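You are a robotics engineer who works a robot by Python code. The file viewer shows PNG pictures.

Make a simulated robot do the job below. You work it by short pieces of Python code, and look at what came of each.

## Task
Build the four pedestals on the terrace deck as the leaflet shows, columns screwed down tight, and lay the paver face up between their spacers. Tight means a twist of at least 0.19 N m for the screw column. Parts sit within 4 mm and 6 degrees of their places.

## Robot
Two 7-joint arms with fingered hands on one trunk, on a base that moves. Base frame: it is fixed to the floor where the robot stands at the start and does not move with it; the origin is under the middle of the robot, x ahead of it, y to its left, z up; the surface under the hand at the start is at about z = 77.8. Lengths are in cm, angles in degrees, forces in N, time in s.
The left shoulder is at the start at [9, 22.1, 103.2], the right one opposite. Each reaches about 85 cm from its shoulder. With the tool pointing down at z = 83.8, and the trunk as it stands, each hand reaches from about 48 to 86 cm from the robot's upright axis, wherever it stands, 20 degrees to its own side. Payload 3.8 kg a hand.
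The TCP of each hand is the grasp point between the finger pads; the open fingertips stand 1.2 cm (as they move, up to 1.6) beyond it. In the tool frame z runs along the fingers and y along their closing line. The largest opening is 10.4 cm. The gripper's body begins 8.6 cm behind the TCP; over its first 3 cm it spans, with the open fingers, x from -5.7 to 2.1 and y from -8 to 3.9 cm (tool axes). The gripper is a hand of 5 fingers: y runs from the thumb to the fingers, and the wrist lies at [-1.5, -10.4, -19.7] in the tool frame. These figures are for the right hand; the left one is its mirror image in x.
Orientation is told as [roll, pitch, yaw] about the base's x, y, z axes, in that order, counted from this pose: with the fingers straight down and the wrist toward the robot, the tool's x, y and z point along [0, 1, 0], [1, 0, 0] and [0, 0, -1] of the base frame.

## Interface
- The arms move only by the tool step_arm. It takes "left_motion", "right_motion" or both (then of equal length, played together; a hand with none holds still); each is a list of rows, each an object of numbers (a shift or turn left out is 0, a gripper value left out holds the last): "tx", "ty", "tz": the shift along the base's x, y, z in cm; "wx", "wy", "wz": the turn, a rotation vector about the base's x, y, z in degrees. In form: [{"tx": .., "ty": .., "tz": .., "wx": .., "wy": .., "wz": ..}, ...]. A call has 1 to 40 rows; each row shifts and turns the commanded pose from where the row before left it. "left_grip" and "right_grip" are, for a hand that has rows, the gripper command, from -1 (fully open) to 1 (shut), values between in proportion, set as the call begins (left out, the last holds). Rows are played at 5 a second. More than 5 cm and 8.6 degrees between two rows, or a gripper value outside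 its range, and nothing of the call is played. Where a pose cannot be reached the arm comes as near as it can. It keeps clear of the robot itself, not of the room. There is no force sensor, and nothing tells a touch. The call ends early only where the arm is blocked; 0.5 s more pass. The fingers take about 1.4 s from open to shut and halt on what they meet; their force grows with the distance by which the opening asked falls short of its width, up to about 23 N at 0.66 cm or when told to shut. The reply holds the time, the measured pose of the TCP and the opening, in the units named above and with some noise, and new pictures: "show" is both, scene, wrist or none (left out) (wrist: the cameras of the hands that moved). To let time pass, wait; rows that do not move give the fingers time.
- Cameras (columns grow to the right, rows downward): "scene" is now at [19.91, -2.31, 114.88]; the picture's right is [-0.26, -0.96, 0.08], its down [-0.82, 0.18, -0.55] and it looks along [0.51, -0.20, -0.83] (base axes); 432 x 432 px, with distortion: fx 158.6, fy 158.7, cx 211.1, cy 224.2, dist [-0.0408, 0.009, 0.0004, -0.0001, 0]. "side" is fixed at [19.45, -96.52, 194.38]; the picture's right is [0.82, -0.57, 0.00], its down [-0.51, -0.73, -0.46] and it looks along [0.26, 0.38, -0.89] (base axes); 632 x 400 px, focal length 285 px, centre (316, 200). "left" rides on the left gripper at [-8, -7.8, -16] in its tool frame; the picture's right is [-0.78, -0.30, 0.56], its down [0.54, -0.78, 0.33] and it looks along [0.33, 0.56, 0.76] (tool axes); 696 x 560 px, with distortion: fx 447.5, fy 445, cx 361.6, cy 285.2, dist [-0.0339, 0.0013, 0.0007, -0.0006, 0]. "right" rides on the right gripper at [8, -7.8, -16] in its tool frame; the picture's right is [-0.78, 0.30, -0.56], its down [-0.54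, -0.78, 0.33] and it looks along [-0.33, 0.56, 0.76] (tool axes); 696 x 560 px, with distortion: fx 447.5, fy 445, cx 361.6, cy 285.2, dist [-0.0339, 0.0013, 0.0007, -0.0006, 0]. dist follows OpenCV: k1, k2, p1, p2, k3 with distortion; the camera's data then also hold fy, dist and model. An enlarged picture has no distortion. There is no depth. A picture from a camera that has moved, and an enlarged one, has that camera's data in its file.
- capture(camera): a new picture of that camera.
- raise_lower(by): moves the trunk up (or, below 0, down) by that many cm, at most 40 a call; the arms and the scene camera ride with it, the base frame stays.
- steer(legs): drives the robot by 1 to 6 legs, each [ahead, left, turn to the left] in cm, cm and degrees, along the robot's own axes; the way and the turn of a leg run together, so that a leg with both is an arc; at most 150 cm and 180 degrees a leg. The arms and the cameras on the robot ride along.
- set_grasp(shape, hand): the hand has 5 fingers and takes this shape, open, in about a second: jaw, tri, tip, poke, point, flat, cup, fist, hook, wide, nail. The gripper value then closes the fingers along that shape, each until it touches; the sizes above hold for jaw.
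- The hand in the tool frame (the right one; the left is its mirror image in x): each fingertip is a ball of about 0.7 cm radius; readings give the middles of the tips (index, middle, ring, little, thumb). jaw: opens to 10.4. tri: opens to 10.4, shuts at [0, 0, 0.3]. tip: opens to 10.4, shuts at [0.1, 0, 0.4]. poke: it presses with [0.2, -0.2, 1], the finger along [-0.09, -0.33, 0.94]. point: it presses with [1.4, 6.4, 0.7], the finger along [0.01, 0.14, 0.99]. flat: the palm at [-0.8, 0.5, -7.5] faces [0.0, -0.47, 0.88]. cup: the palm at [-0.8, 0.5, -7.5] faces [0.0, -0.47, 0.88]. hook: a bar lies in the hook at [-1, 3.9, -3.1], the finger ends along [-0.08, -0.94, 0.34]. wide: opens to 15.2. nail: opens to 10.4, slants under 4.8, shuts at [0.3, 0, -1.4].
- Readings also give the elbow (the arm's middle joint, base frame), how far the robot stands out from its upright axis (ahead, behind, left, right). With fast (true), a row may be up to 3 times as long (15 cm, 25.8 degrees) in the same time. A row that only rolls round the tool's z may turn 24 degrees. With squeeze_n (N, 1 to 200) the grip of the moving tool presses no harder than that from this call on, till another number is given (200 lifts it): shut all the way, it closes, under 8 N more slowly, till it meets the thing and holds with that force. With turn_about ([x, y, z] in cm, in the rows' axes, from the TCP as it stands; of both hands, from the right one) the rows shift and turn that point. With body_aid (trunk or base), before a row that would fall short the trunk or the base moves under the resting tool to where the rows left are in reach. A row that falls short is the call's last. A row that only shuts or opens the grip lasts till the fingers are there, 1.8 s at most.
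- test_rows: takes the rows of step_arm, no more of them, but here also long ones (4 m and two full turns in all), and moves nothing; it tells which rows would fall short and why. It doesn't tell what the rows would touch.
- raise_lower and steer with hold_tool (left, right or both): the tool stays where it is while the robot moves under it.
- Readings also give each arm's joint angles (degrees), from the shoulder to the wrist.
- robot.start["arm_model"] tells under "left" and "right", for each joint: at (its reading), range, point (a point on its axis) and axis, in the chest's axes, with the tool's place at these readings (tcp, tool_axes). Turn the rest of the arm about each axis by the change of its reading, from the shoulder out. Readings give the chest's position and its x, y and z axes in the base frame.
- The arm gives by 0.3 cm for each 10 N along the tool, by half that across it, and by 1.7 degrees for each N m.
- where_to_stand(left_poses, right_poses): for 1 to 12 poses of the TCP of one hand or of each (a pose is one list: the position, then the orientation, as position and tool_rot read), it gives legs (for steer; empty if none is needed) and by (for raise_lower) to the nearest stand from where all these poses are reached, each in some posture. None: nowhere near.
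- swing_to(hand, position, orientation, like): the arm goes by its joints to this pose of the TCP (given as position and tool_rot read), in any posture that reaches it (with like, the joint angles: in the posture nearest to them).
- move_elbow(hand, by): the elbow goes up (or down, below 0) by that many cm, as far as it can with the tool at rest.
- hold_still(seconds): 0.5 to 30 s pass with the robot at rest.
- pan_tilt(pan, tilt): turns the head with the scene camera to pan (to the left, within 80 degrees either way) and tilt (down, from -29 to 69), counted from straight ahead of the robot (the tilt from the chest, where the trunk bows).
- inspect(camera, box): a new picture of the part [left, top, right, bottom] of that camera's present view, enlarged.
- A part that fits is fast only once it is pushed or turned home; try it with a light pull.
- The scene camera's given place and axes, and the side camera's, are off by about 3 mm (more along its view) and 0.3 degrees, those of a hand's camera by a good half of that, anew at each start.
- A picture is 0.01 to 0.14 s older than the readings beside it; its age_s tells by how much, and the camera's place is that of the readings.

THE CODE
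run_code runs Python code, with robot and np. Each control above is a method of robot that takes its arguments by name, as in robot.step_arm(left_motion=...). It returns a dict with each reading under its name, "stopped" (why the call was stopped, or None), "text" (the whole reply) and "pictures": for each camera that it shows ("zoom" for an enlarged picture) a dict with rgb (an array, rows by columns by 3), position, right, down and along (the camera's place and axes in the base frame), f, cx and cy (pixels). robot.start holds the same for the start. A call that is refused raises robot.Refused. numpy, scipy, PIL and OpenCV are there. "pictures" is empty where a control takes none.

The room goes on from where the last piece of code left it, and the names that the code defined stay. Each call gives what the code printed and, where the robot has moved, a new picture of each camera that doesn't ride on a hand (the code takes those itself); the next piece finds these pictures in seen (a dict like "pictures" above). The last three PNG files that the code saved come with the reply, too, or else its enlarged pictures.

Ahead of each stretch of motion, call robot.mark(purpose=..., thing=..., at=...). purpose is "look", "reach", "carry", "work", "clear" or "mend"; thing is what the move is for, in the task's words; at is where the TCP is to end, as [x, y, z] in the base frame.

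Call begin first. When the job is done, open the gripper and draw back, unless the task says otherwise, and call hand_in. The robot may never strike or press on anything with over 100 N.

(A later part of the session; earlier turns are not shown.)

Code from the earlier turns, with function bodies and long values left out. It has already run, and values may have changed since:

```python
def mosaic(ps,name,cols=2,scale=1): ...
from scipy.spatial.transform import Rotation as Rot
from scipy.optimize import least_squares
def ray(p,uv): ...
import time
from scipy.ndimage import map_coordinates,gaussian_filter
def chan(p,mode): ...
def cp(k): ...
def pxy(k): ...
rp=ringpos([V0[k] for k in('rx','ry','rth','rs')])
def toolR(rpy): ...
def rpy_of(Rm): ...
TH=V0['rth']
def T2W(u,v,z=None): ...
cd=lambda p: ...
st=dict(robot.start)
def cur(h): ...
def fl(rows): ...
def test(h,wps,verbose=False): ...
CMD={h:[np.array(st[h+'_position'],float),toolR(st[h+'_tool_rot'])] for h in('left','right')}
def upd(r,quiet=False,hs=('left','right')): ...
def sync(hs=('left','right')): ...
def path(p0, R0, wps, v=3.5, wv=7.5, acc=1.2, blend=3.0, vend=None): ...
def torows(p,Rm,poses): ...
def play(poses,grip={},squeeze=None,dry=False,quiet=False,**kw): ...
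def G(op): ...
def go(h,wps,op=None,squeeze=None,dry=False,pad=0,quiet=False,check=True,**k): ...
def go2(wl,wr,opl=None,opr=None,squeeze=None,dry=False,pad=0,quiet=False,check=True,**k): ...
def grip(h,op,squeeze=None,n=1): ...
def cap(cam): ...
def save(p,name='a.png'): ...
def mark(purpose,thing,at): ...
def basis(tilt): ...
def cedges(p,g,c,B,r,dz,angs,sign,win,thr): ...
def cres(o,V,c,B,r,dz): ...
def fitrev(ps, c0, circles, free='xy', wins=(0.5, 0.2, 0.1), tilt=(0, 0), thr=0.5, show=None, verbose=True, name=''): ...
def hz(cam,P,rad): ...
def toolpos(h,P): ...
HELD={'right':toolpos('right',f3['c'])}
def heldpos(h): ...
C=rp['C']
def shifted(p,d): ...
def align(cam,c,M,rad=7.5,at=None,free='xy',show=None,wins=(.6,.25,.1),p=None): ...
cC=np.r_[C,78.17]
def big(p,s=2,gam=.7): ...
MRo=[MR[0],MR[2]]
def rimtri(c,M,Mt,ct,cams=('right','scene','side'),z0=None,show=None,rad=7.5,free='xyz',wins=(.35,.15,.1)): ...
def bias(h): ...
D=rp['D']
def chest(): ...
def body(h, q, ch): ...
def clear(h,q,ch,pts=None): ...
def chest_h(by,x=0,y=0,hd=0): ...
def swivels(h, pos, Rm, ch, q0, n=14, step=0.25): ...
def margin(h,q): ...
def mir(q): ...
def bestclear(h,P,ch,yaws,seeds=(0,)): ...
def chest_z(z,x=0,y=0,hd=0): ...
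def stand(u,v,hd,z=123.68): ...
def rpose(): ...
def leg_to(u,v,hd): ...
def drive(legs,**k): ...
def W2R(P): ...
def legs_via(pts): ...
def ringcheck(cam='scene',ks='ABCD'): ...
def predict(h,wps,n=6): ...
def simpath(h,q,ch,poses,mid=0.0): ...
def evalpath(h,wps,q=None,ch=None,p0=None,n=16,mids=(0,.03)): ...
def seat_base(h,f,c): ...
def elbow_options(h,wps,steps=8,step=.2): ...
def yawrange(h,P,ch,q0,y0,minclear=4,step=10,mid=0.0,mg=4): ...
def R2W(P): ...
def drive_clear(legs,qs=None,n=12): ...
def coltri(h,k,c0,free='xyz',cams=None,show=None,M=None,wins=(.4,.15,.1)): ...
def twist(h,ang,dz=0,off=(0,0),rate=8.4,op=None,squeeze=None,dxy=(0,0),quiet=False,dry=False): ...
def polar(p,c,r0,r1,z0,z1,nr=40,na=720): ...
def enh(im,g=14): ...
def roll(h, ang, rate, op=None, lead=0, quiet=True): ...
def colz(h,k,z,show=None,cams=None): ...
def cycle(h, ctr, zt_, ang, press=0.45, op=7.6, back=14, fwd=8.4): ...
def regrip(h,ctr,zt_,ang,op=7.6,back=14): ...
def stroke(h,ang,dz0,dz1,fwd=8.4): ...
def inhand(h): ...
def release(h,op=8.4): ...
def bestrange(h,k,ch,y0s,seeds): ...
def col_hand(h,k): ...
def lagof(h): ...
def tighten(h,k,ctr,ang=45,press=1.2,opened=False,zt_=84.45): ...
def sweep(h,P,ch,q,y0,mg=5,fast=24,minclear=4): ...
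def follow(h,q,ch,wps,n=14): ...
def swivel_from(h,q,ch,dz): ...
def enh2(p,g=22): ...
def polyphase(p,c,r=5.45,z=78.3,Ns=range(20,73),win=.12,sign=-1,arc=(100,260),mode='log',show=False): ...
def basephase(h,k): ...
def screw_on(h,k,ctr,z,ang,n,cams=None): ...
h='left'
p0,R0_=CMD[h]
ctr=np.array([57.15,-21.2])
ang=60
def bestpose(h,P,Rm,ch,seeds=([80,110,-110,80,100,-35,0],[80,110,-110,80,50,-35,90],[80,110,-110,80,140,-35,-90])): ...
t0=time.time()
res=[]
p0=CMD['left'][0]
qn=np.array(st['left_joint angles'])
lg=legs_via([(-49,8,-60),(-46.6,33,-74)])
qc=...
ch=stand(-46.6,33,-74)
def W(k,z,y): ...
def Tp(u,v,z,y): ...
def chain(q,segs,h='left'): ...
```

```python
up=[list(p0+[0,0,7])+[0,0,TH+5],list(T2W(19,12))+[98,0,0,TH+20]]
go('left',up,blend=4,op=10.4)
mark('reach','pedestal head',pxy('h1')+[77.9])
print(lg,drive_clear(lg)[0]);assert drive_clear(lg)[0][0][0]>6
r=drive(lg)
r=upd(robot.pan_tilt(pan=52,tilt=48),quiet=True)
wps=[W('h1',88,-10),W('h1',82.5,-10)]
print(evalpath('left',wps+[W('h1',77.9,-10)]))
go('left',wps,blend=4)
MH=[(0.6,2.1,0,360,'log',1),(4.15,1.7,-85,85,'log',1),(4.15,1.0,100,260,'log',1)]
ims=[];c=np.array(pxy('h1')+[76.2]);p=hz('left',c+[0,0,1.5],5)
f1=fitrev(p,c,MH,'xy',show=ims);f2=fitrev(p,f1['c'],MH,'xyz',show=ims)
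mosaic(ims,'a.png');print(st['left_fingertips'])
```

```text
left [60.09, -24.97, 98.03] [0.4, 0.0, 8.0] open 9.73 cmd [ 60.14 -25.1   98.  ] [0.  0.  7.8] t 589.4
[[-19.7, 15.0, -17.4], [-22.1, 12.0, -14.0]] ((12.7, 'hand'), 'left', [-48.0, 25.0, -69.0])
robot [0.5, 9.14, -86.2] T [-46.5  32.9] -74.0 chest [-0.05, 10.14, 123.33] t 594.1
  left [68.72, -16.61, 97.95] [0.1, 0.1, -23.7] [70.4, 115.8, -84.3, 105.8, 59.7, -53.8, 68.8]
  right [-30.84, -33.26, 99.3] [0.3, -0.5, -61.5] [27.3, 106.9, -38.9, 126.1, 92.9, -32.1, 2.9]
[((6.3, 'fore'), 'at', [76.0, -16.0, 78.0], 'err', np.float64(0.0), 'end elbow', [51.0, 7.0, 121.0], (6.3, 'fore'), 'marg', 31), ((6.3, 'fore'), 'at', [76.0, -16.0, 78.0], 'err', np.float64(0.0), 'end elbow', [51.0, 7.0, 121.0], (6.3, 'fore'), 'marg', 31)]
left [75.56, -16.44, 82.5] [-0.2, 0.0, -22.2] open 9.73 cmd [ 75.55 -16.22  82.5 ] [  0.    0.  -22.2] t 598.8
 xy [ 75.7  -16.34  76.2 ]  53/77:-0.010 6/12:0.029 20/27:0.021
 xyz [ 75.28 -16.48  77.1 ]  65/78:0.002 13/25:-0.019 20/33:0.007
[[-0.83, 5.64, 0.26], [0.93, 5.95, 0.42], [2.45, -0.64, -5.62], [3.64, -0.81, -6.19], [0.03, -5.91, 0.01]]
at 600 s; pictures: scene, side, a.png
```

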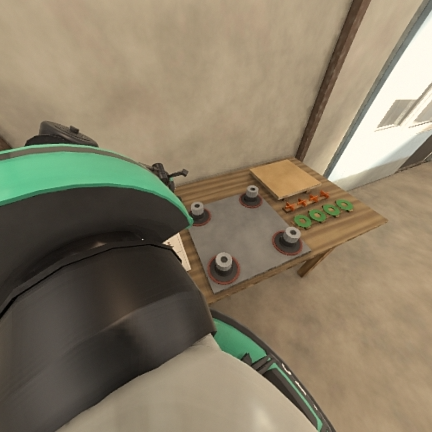

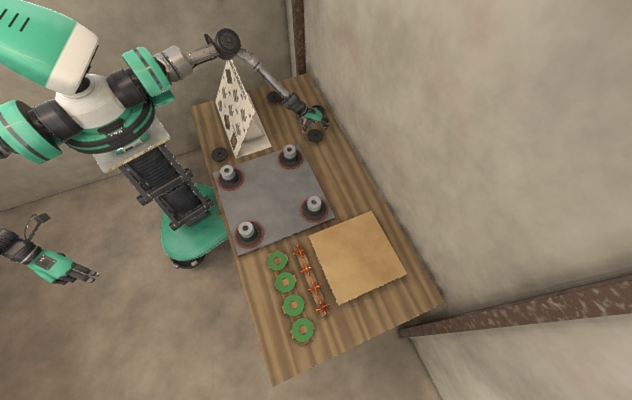

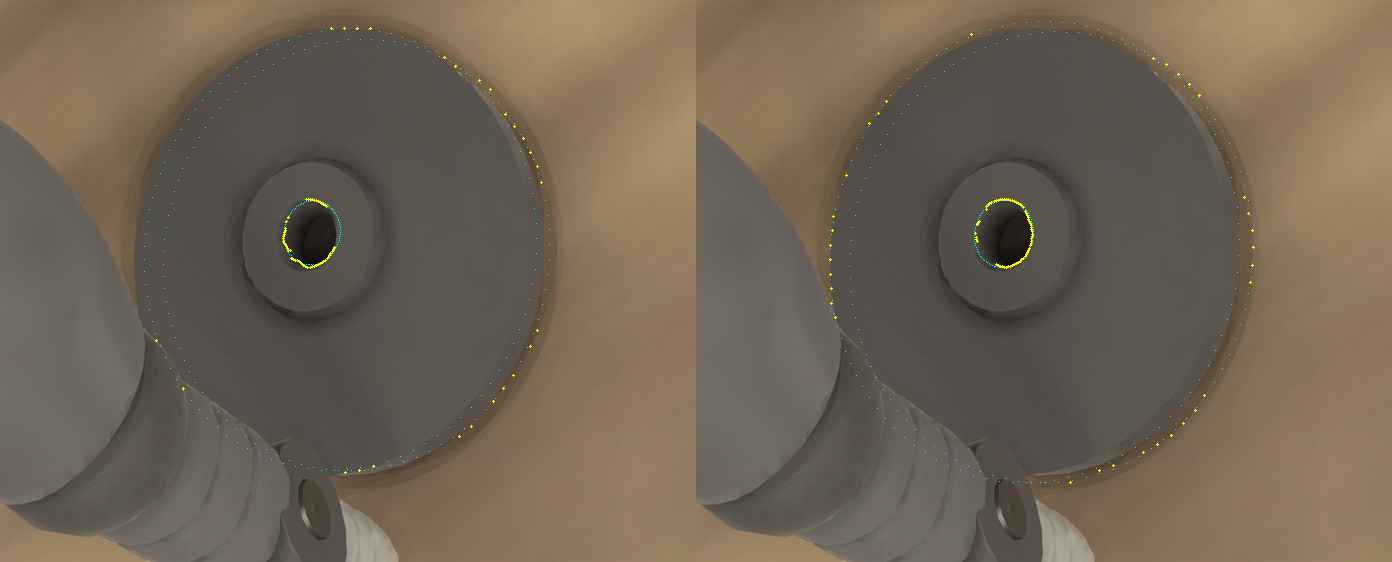

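```python
_chan=chan
def chan(p,mode):
    if mode=='rel':
        im=p['rgb'].astype(float);return (im[...,0]-im[...,2])/(im.sum(2)+20)*400
    return _chan(p,mode)
def fitdims(views,c0,circles,fixz=(0,),wins=(.25,.12,.08),shift=True):
    # shared circle sizes over several views; each view may slide in x, y
    cir=[list(k) for k in circles];cs_=[np.array(c0 if np.ndim(c0)==1 else c0[j],float) for j in range(len(views))]
    gs=[{m:gaussian_filter(chan(p,m),1.2) for m in {k[4] for k in cir}} for p in views]
    for win in wins:
        E=[]
        for j,p in enumerate(views):
            d=cs_[j][:2]-p['position'][:2];az=np.degrees(np.arctan2(d[1],d[0]))
            for i,(r,dz,a0,a1,m,sg) in enumerate(cir):
                uv=cedges(p,gs[j][m],cs_[j],np.eye(3),r,dz,az+np.arange(a0,a1,4.),sg,min(win,r*.5),.4)
                if len(uv): E.append((j,i,np.array(p['position']),ray(p,uv)))
        nv=len(views);nc=len(cir)
        def f(x):
            return np.concatenate([cres(o,V,np.r_[x[2*j:2*j+2],cs_[j][2]],np.eye(3),x[2*nv+i],x[2*nv+nc+i]) for j,i,o,V in E]+[[(x[2*nv+nc+i]-circles[i][1])*(10 if i in fixz else .02) for i in range(nc)]])
        s=least_squares(f,np.r_[np.array(cs_)[:,:2].ravel(),[k[0] for k in cir],[k[1] for k in cir]],loss='cauchy',f_scale=.02)
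        for j in range(nv): cs_[j][:2]=s.x[2*j:2*j+2]
        for i in range(nc): cir[i][0]=round(float(s.x[2*nv+i]),3);cir[i][1]=round(float(s.x[2*nv+nc+i]),3)
    print([c.round(2) for c in cs_]);print(cir);return [tuple(k) for k in cir],cs_
MH0=[(4.15,1.7,-85,85,'rel',1),(4.15,1.0,100,260,'rel',1),(0.58,2.1,100,260,'log',1),(1.4,2.1,-70,70,'log',-1),(4.15,1.7,110,250,'log',0)]
f1=fitrev(p,c,MH0[:2],'xy')
views=[p,cp(('h1','left')),cp(('h1','right')),cp(('h2','left')),cp(('h4','scene'))]
MH,cs_=fitdims(views,[f1['c'],c,c,pxy('h2')+[76.2],pxy('h4')+[76.2]],MH0)
ims=[];f1=fitrev(p,cs_[0],MH,'xy',show=ims);f2=fitrev(p,f1['c'],MH,'xyz');fitrev(views[2],cs_[2],MH,'xy',show=ims)
ps=hz('side',c+[0,0,1.5],5);fitrev([p,ps],f1['c'],MH[:3],'xyz')
mosaic(ims,'a.png')
```

```text
xy [ 75.73 -16.24  76.2 ]  3/13:0.066 37/39:0.004
[array([ 75.69, -16.26,  76.2 ]), array([ 75.4 , -16.21,  76.2 ]), array([ 75.35, -16.31,  76.2 ]), array([85.99, -2.74, 76.2 ]), array([29.53,  1.6 , 76.2 ])]
[[4.172, 1.941, -85, 85, 'rel', 1], [4.163, 1.19, 100, 260, 'rel', 1], [0.609, 2.192, 100, 260, 'log', 1], [1.388, 2.235, -70, 70, 'log', -1], [4.17, 2.004, 110, 250, 'log', 0]]
 xy [ 75.69 -16.26  76.2 ]  33/36:-0.001 38/39:-0.000 37/40:0.003 35/35:-0.002 21/26:-0.004
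 xyz [ 75.69 -16.25  76.19]  33/36:0.001 38/39:0.001 37/40:0.003 35/35:-0.002 21/26:-0.003
 xy [ 75.35 -16.31  76.2 ]  30/30:-0.002 40/40:0.002 40/40:-0.006 35/35:0.000 33/33:0.003
 xyz [ 75.7  -16.26  76.18]  33/37:0.005 38/39:0.002 38/40:-0.001 12/12:0.001 6/7:0.011 11/18:0.014
at 603 s; pictures: a.png
```

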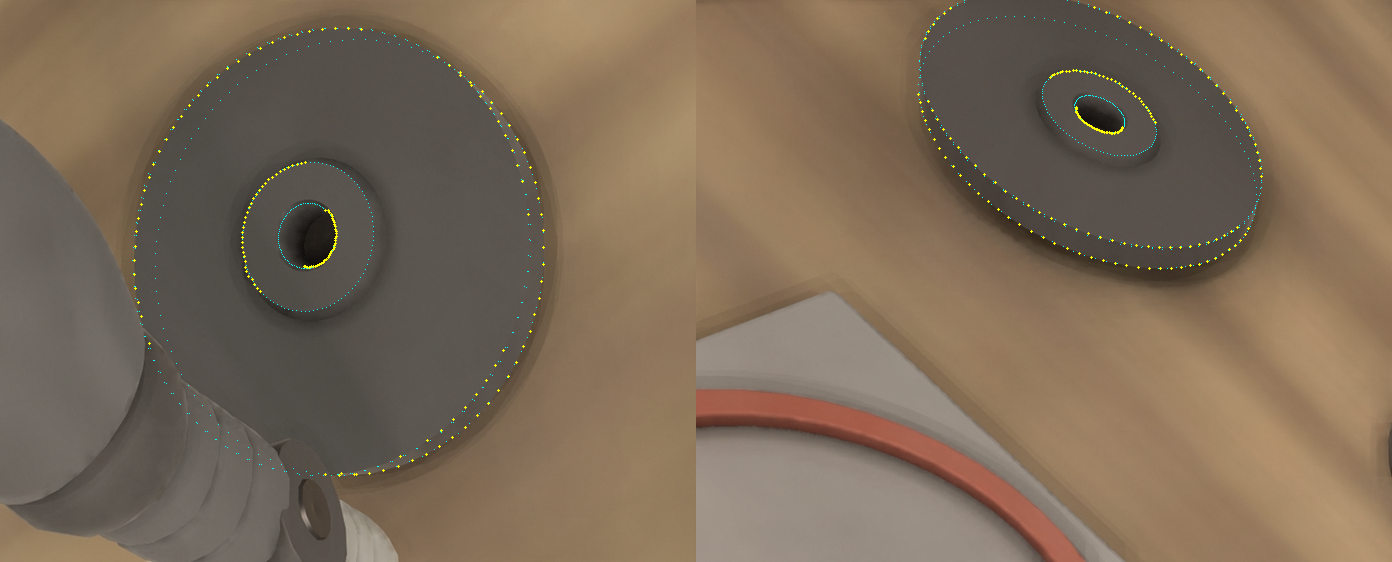

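```python
MH=[(4.18,1.9,-85,85,'rel',1),(4.175,1.13,100,260,'rel',1),(0.61,2.17,100,260,'log',1),(1.39,2.19,-70,70,'log',-1),(4.18,1.93,110,250,'log',0)]
f1=fitrev(p,f1['c'],MH,'xy');c=f1['c']
go('left',[np.r_[c[:2],78.0]-bias('left')*[.7,.7,.7]])
grip('left',0,squeeze=10)
ims=[];p=hz('left',c+[0,0,1.5],5.5);f3=fitrev(p,c,MH,'xy',show=ims);f4=fitrev(p,f3['c'],MH,'xyzt',show=ims);HELD['left']=toolpos('left',f3['c']);print(HELD)
mosaic([ims[1],big(hz('side',c+[0,0,2],4),3)[320:880,600:1296]],'a.png')
```

```text
xy [ 75.71 -16.24  76.2 ]  33/36:-0.002 38/39:-0.005 37/40:0.015 35/35:-0.002 21/26:-0.011
left [75.72, -16.13, 78.06] [-0.2, 0.0, -22.2] open 9.73 cmd [ 75.7  -16.09  78.  ] [  0.    0.  -22.2] t 606.1
left [75.71, -16.16, 78.09] [-0.2, 0.0, -22.2] open 8.43 cmd [ 75.7  -16.09  78.  ] [  0.    0.  -22.2] t 607.5
 tips [[-0.91, 5.42, 0.43], [0.92, 4.82, 0.42], [2.45, -0.64, -5.62], [3.64, -0.81, -6.19], [-0.07, -4.46, 0.24]]
 xy [ 75.78 -16.33  76.2 ]  21/26:-0.013 30/32:-0.015 38/40:0.010 34/35:-0.001 19/23:-0.023
 xyzt [ 75.83 -16.32  76.12] [-0.1  0. ] 23/25:-0.002 31/32:0.003 38/40:0.011 33/35:0.007 20/24:-0.008
{'right': array([0.09508059, 0.12597302, 4.21969381]), 'left': array([-0.12021403,  0.12750778,  1.89043114])}
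at 607 s; pictures: scene, side, a.png
```

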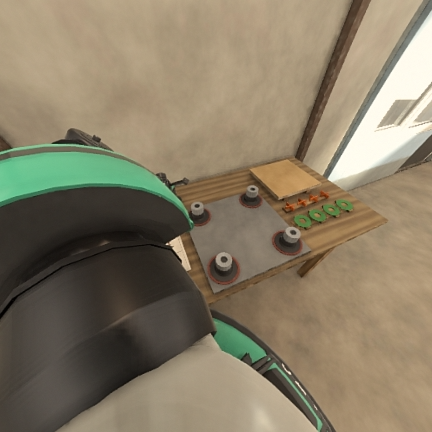

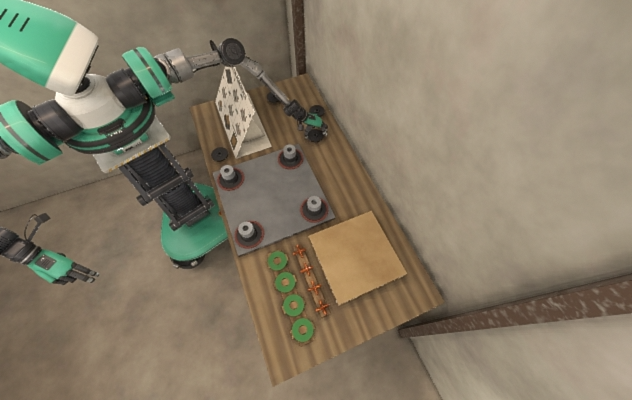

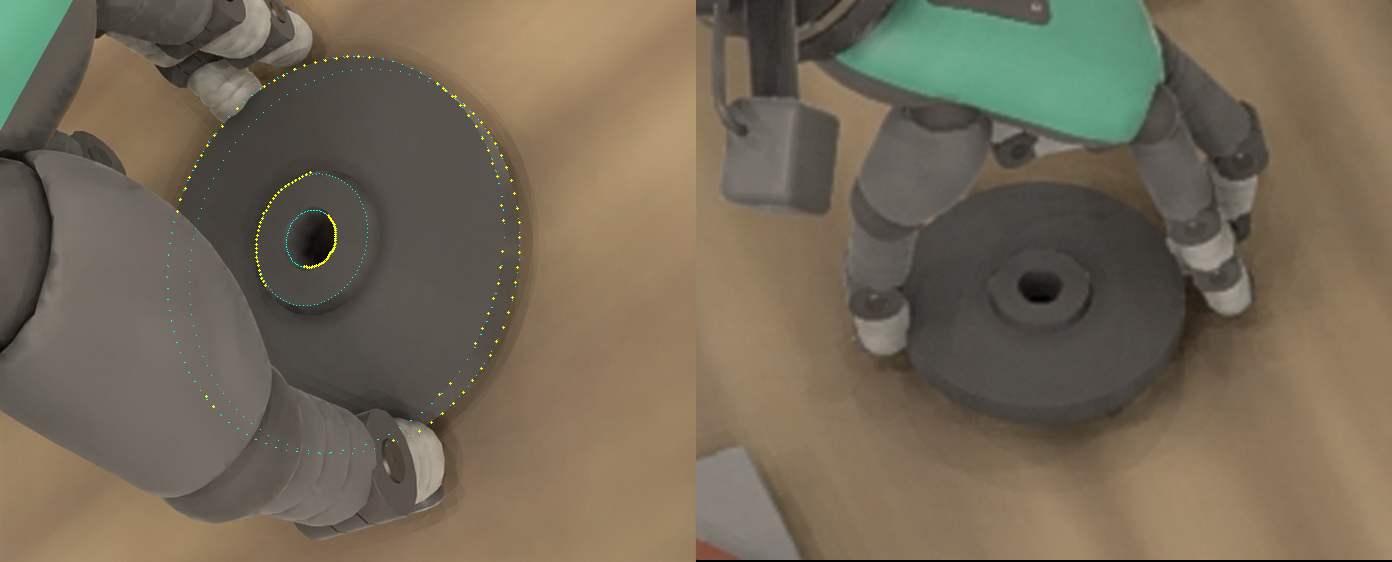

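```python
grip('left',0,n=5)
ims=[];p=hz('left',c+[0,0,1.5],5.5);f3=fitrev(p,f3['c'],MH,'xy');f4=fitrev(p,f3['c'],MH,'xyzt',show=ims);HELD['left']=toolpos('left',f3['c']);print(HELD)
mosaic([ims[0],big(hz('side',c+[0,0,2],4),3)[320:880,600:1296]],'a.png')
```

```text
left [75.73, -16.16, 78.08] [-0.3, -0.1, -22.2] open 8.05 cmd [ 75.7  -16.09  78.  ] [  0.    0.  -22.2] t 609.2
 tips [[-0.9, 5.03, 0.46], [0.92, 4.82, 0.42], [2.48, -0.47, -6.55], [3.64, -0.5, -7.07], [0.03, -4.3, 0.34]]
 xy [ 75.94 -16.36  76.2 ]  16/23:-0.035 33/34:-0.012 39/40:0.017 35/35:0.000 24/27:-0.012
 xyzt [ 75.96 -16.31  76.15] [1.3 0.6] 20/22:0.004 31/33:0.002 39/40:0.013 34/35:0.004 23/25:-0.010
{'right': array([0.09508059, 0.12597302, 4.21969381]), 'left': array([-0.09814737,  0.27075303,  1.8810151 ])}
at 609 s; pictures: scene, side, a.png
```

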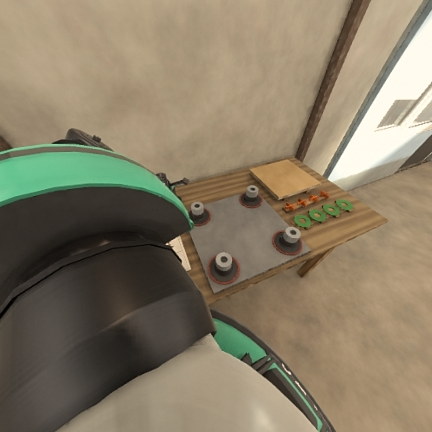

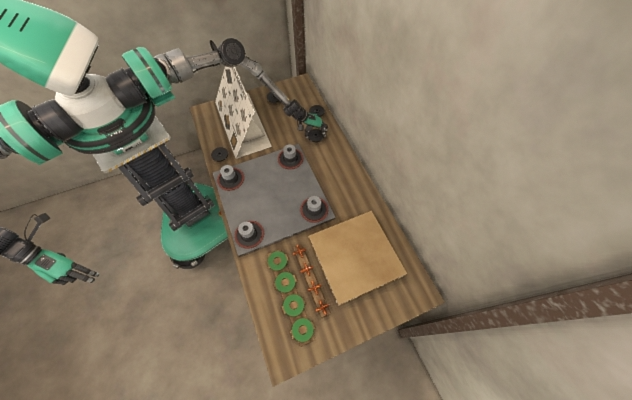

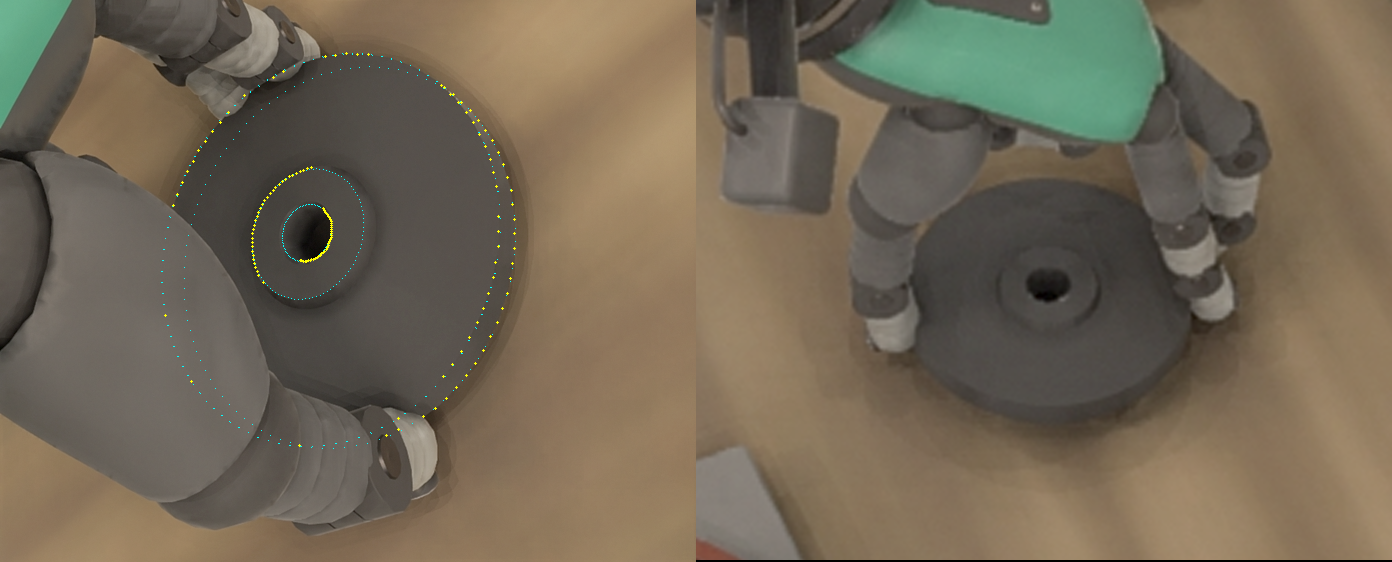

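```python
PED={'A':np.array([27.44,-14.8]),'B':np.array([20.84,-44.49]),'C':np.array([50.72,-50.84]),'D':np.array([57.2,-21.24])};ZC=85.34
mark('carry','pedestal head',list(PED['C'])+[86.2])
p0=CMD['left'][0]
go('left',[p0+[0,0,2]],v=.8,acc=.4)
p=hz('left',heldpos('left')+[0,0,1.5],5.5);ims=[];f4=fitrev(p,heldpos('left'),MH,'xyzt',show=ims);print(toolpos('left',f4['c']),st['left_fingertips'])
ok=abs(toolpos('left',f4['c'])[2]-HELD['left'][2])<.35 and np.hypot(*f4['tilt'])<5
if ok:
    y=TH-45;o=toolR([0,0,y])@HELD['left'];t=PED['C']-o[:2]
    wps=[list(p0+[0,0,12])+[0,0,TH-15],[t[0]+1,t[1]+1,91.5,0,0,y],[t[0],t[1],88.3,0,0,y]]
    go('left',wps,blend=5,v=3.5,acc=.9)
    ims=[hz(cam,np.r_[C,83],8) for cam in('left','scene','side')]
mosaic(ims,'a.png')
```

```text
left [75.54, -16.09, 79.9] [-0.2, 0.0, -22.2] open 8.07 cmd [ 75.7  -16.09  80.  ] [  0.    0.  -22.2] t 610.5
 xyzt [ 75.98 -16.17  77.97] [3.7 0.1] 18/24:-0.006 34/35:0.001 38/40:0.019 35/35:0.009 22/23:-0.006
[0.10052016 0.44211604 1.92690092] [[-0.88, 5.0, 0.64], [0.92, 4.82, 0.42], [2.48, -0.47, -6.55], [3.64, -0.5, -7.07], [0.03, -4.3, 0.34]]
left [50.75, -50.49, 88.24] [0.0, -0.2, -57.0] open 8.12 cmd [ 50.66 -50.56  88.3 ] [  0.    0.  -57.2] t 615.5
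at 616 s; pictures: scene, side, a.png
```

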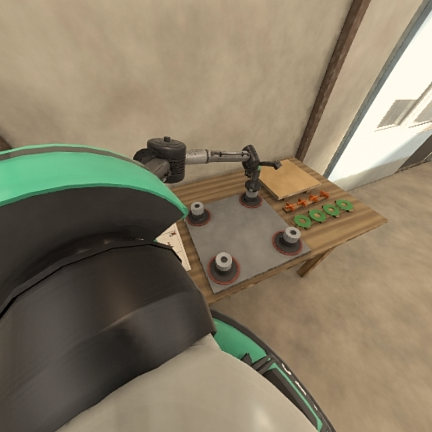

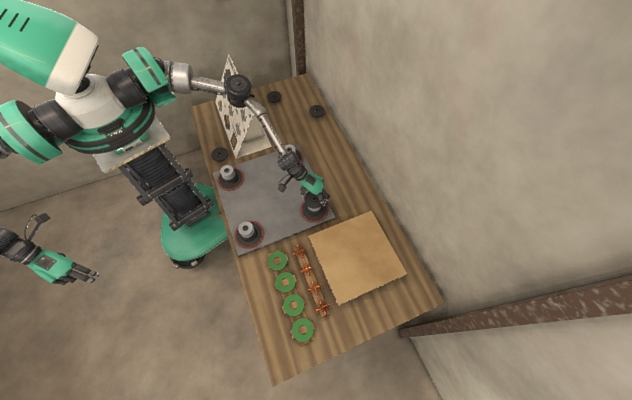

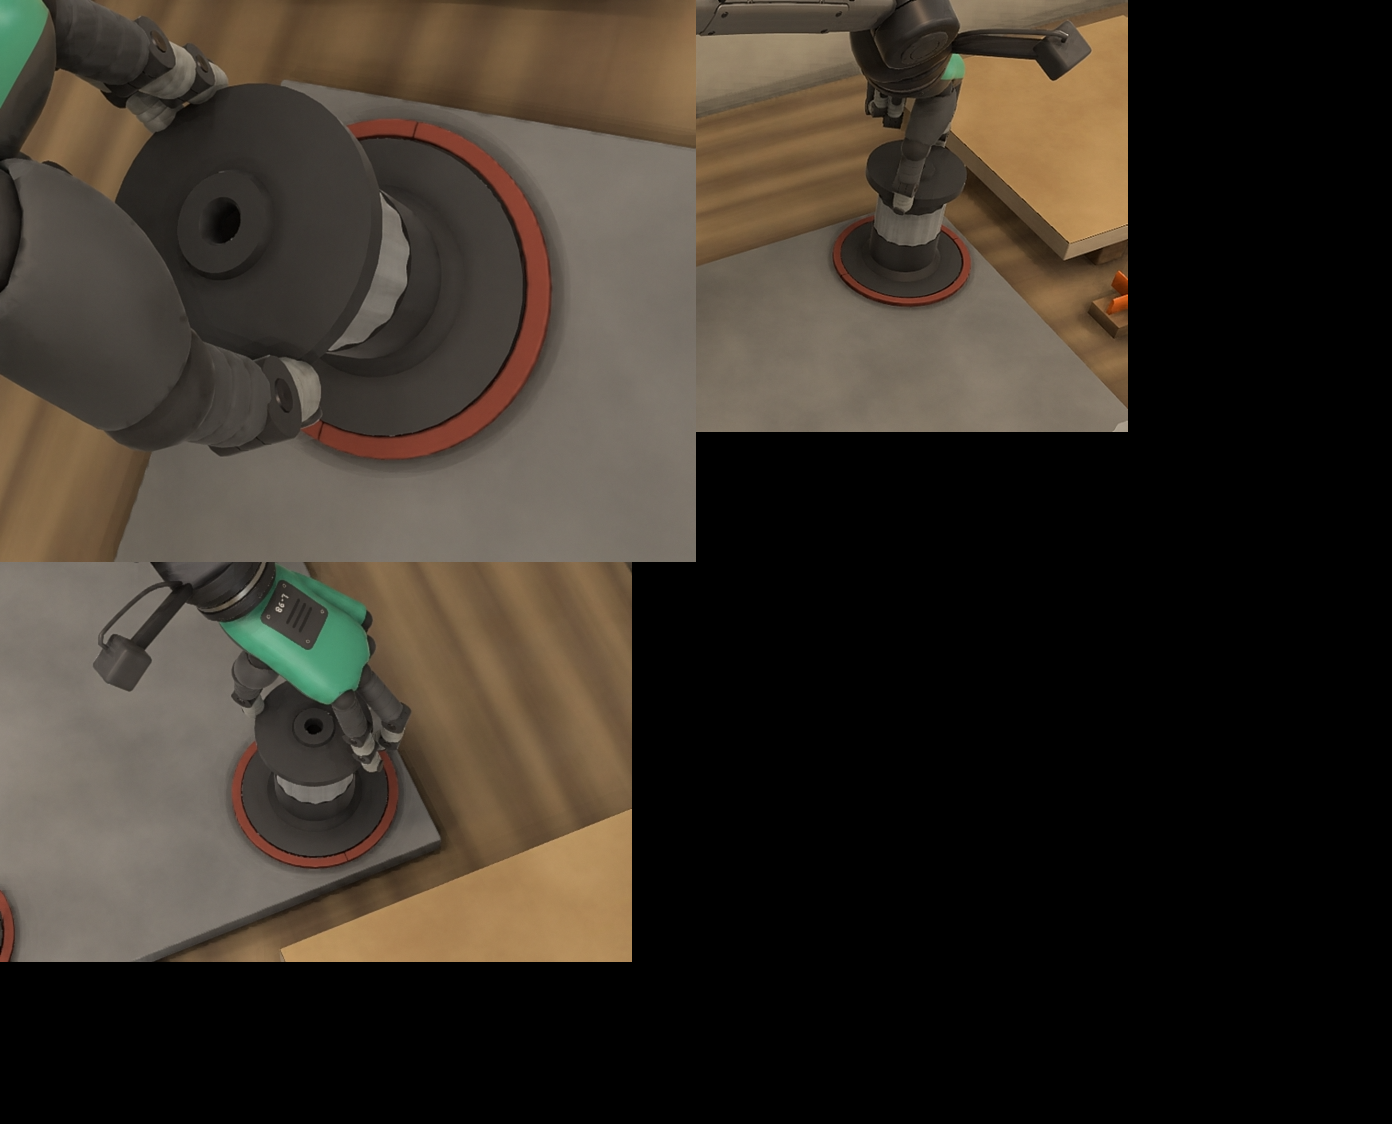

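```python
import inspect as _i
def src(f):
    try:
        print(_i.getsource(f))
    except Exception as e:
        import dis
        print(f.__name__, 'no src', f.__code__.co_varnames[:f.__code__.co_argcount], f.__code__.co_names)
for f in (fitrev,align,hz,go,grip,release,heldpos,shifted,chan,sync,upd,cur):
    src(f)
P=np.array([50.72,-50.84,84.0])
ims=[hz(c,P,7.5) for c in ('left','side','scene')]
mosaic([p['rgb'] for p in ims],'a.png',3)
```

```text
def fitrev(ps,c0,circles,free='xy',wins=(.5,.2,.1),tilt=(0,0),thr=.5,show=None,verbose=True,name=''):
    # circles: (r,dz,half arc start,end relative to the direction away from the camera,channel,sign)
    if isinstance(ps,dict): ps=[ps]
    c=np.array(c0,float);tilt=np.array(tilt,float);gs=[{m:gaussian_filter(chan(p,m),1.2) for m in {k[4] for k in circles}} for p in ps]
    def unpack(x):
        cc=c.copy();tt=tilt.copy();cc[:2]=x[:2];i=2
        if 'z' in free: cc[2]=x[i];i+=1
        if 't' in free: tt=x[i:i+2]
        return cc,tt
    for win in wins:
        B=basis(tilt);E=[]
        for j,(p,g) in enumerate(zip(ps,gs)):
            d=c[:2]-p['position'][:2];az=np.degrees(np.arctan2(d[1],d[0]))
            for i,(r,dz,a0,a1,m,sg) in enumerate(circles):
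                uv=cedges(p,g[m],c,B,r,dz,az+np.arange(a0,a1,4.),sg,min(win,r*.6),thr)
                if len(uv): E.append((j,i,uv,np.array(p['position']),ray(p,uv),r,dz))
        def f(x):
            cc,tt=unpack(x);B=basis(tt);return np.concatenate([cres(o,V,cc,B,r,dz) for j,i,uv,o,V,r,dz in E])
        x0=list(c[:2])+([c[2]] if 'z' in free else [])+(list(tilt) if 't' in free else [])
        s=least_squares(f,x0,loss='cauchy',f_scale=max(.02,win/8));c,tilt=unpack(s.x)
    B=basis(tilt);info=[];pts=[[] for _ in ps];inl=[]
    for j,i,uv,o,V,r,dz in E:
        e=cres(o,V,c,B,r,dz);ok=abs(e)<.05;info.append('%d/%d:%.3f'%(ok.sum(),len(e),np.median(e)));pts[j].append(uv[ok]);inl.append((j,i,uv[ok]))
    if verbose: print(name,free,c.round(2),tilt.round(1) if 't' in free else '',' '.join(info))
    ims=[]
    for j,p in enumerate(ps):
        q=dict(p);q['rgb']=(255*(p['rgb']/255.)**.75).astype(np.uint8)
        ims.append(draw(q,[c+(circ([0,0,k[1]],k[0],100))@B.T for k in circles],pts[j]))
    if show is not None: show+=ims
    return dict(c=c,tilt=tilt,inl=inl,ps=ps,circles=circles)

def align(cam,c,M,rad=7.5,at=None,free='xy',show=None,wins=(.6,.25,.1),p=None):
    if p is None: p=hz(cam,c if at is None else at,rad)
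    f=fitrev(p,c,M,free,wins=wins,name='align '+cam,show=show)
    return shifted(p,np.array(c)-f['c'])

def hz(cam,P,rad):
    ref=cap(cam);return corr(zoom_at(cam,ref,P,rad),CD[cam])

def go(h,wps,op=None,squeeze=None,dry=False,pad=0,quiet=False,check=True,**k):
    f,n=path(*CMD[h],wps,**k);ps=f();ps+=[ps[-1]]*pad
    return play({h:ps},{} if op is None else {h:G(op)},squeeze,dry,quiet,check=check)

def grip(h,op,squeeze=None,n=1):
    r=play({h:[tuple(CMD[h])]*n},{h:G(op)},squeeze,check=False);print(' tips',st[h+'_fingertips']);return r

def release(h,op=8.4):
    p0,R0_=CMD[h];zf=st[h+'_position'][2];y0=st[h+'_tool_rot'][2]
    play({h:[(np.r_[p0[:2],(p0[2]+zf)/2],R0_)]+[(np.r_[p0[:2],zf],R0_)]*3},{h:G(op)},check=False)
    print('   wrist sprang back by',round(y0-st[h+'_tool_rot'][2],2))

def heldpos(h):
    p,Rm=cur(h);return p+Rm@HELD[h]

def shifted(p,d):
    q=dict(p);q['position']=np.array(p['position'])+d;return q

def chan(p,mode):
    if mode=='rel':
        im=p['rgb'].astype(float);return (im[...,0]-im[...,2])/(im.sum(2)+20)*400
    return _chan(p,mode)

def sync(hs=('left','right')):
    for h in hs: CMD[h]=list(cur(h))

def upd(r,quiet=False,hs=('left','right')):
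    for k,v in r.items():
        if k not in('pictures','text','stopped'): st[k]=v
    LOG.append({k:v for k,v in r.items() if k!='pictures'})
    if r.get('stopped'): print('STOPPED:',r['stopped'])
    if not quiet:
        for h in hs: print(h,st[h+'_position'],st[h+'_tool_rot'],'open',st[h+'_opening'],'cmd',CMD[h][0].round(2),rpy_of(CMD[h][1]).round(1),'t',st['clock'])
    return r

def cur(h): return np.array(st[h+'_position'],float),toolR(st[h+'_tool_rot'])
at 616 s; pictures: none, as the robot has not moved
```

View /workdir/runs/start0/a.png

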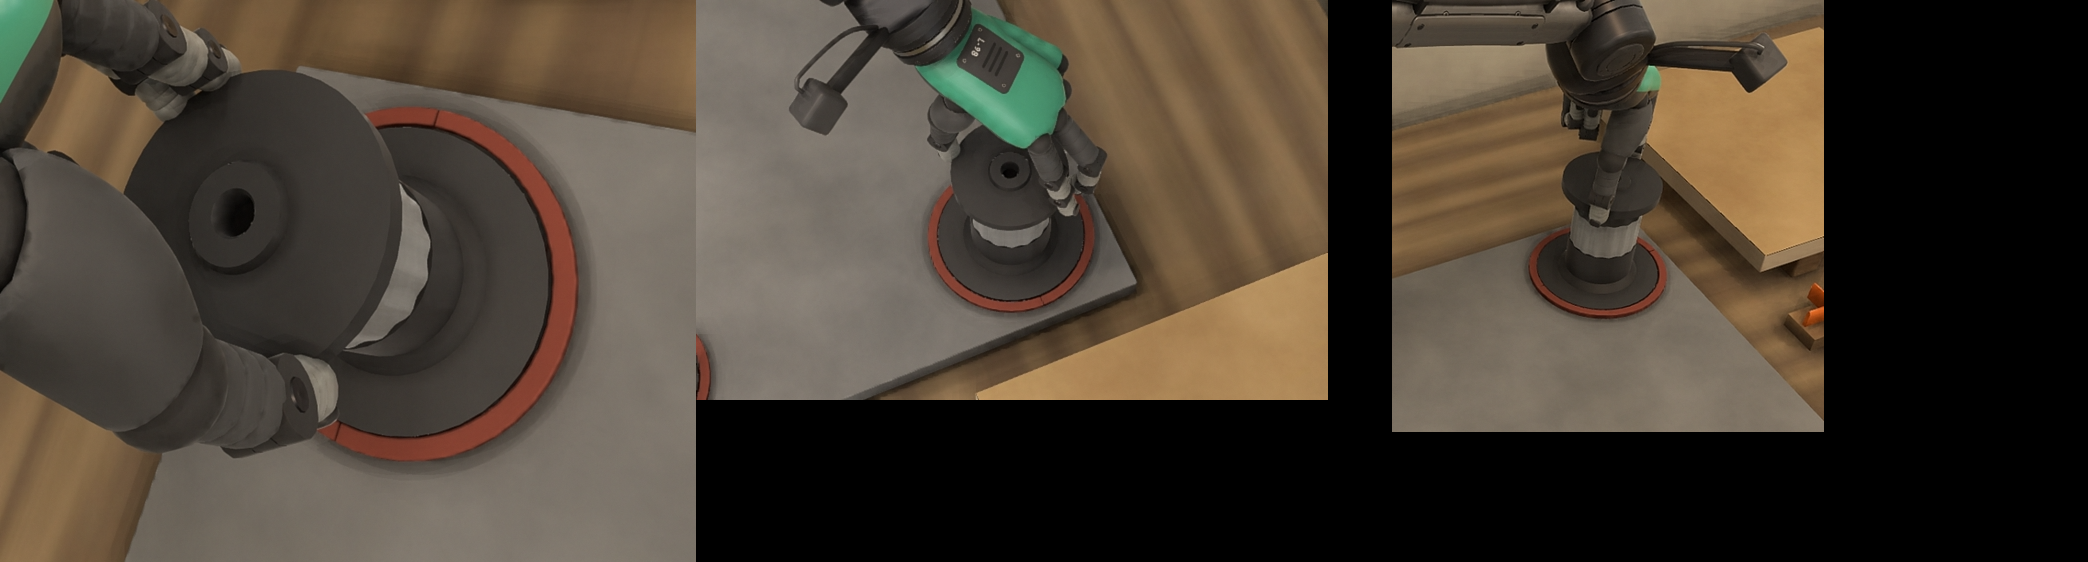

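```python
print(st['left_position'],st['left_tool_rot'],st['left_opening'],st['left_fingertips'], heldpos('left'))
sh=[]
ct=np.r_[cC]
PS=[align(c,ct,MRo,rad=8,at=ct+[0,0,5],show=sh) for c in ('left','side','scene')]
MHd=[(4.18, 1.9, -85, 85, 'log', 1), (4.175, 1.13, 100, 260, 'log', 1), (0.61, 2.17, 100, 260, 'log', 1), (1.39, 2.19, -70, 70, 'log', -1)]
sh2=[]
f=fitrev(PS,heldpos('left'),MHd,'xyzt',wins=(.5,.2,.1),show=sh2,name='head')
f2=fitrev(PS,heldpos('left'),MHd,'xyz',wins=(.5,.2,.1),name='head')
mosaic(sh+sh2,'b.png',3)
```

```text
[50.75, -50.49, 88.24] [0.0, -0.2, -57.0] 8.12 [[-0.83, 5.03, 0.51], [0.92, 4.82, 0.42], [2.5, -0.4, -6.5], [3.64, -0.5, -7.07], [0.03, -4.3, 0.34]] [ 50.81872455 -50.77603279  86.35994147]
align left xy [ 50.89 -50.98  78.17]  10/15:0.030 43/43:0.004
align side xy [ 50.64 -50.94  78.17]  24/25:0.007 43/43:0.002
align scene xy [ 50.63 -50.85  78.17]  27/27:0.004 39/39:0.002
head xyzt [ 50.86 -50.71  86.24] [ 1.9 -1.6] 18/20:-0.003 19/22:-0.023 40/40:-0.000 35/35:0.011 15/19:-0.001 23/25:-0.004 40/40:-0.004 33/35:-0.011 9/17:-0.048 12/17:0.034 3/9:-0.039 1/6:-0.062
head xyz [ 50.79 -50.79  86.25]  6/16:-0.054 18/23:-0.015 40/40:0.003 31/35:0.032 15/20:0.006 22/25:0.016 40/40:-0.002 31/32:0.000 17/23:-0.002 15/16:0.003 3/9:-0.039 2/2:-0.047
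at 616 s; pictures: none, as the robot has not moved
```

View /workdir/runs/start0/b.png

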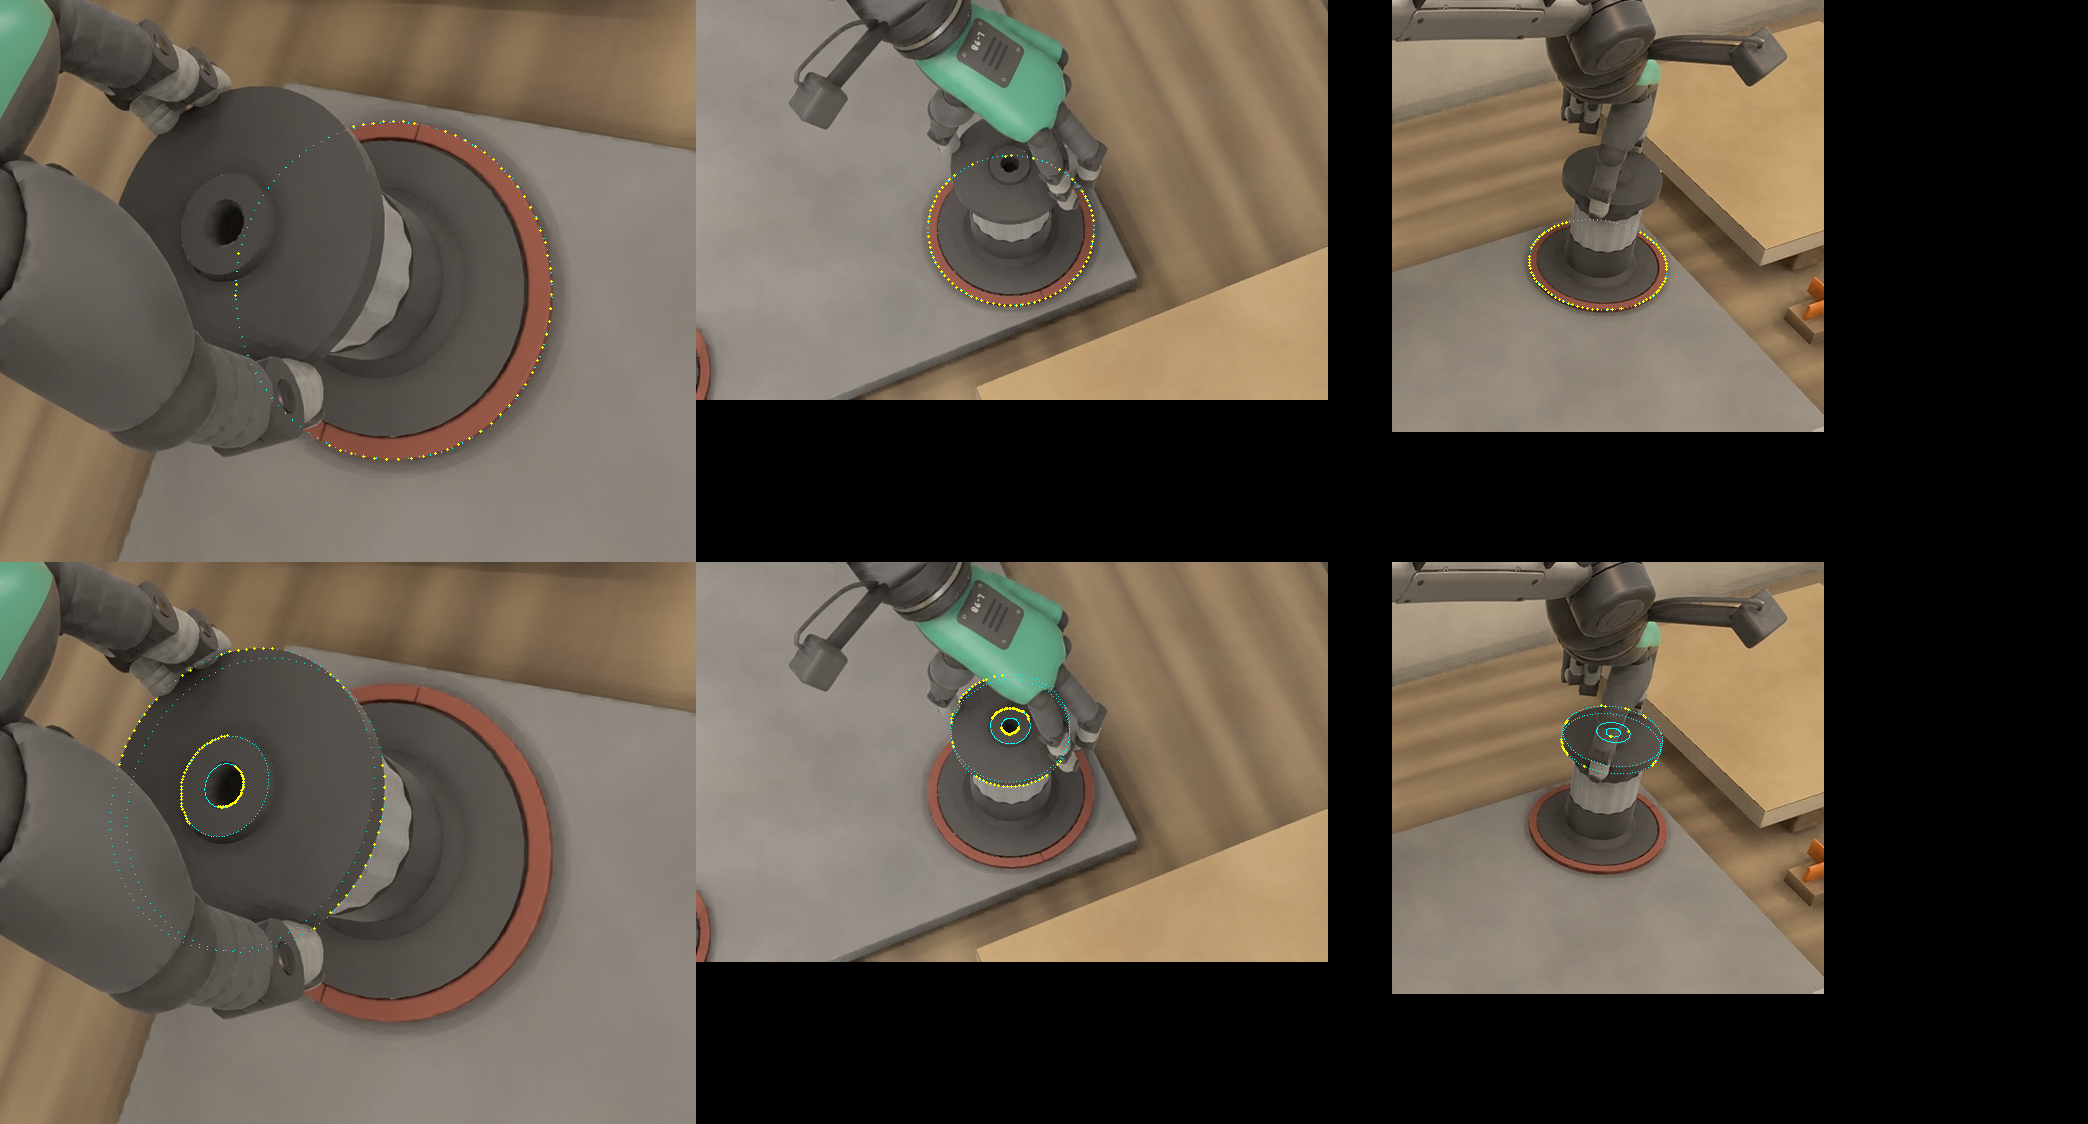

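```python
def posefor(h,c,tilt,target,dyaw=0):
    # commanded pose that brings a held thing (origin c, tilt) upright to target
    Rc=Rot.from_rotvec([0,0,np.radians(dyaw)]).as_matrix()@basis(tilt).T
    p,Rm=CMD[h]
    return np.r_[np.array(target)+Rc@(p-np.array(c)),rpy_of(Rc@Rm)]
c=np.array([50.86,-50.72,86.24]);tl=(2.2,-1.7)
w1=posefor('left',c,tl,[*PED['C'],85.65]);w2=posefor('left',c,tl,[*PED['C'],84.1])
print(w1.round(2),w2.round(2))
mark('carry','head',w2[:3])
go('left',[list(w1),list(w2)],v=0.7,acc=.5,blend=.3,pad=1)
def headm(h,k,z,cams=None,free='xyzt',show=None):
    ct=np.r_[rp[k],78.17];PS=[]
    for cam in cams or (h,'side','scene'):
        p=hz(cam,ct+[0,0,5],8)
        try:
            f=fitrev(p,ct,MRo,'xy',wins=(.6,.25,.1),verbose=False);PS.append(shifted(p,ct-f['c']))
        except Exception as e: print(cam,e)
    return fitrev(PS,np.r_[PED[k],z],MHd,free,wins=(.5,.2,.1),show=show,name='head')
sh=[];f=headm('left','C',84.2,show=sh);mosaic(sh,'c.png',3)
print(rp['C'],st['left_fingertips'])
```

```text
[ 50.58 -50.6   87.71  -2.62  -0.93 -57.18] [ 50.58 -50.6   86.16  -2.62  -0.93 -57.18]
left [50.55, -50.65, 86.36] [-2.4, -0.9, -57.4] open 7.95 cmd [ 50.58 -50.6   86.16] [ -2.6  -0.9 -57.2] t 617.0
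head xyzt [ 50.66 -50.8   84.34] [-0.2 -0.2] 19/20:0.001 12/20:-0.030 35/40:-0.008 32/34:0.025 27/31:0.001 14/19:-0.015 40/40:-0.001 27/34:0.014 13/17:-0.034 33/34:0.016 9/12:0.034 6/10:-0.019
[ 50.68583386 -50.89408238] [[-0.83, 5.03, 0.51], [0.92, 4.82, 0.42], [2.5, -0.4, -6.5], [3.64, -0.5, -7.07], [0.02, -4.32, 0.23]]
at 617 s; pictures: scene, side
```

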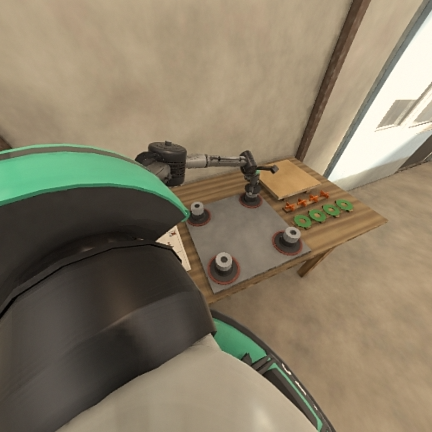

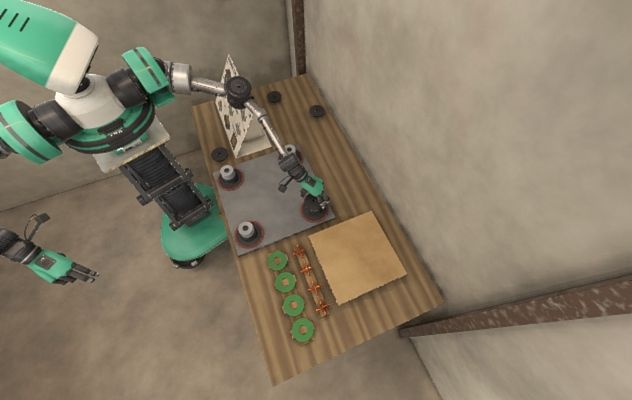

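```python
P=np.array([50.72,-50.84,84.5])
ims=[hz(c,P,5) for c in ('left','side','scene')]
mosaic([big(p,1.5) for p in ims],'a.png',3)
```

```text
at 617 s; pictures: none, as the robot has not moved
```

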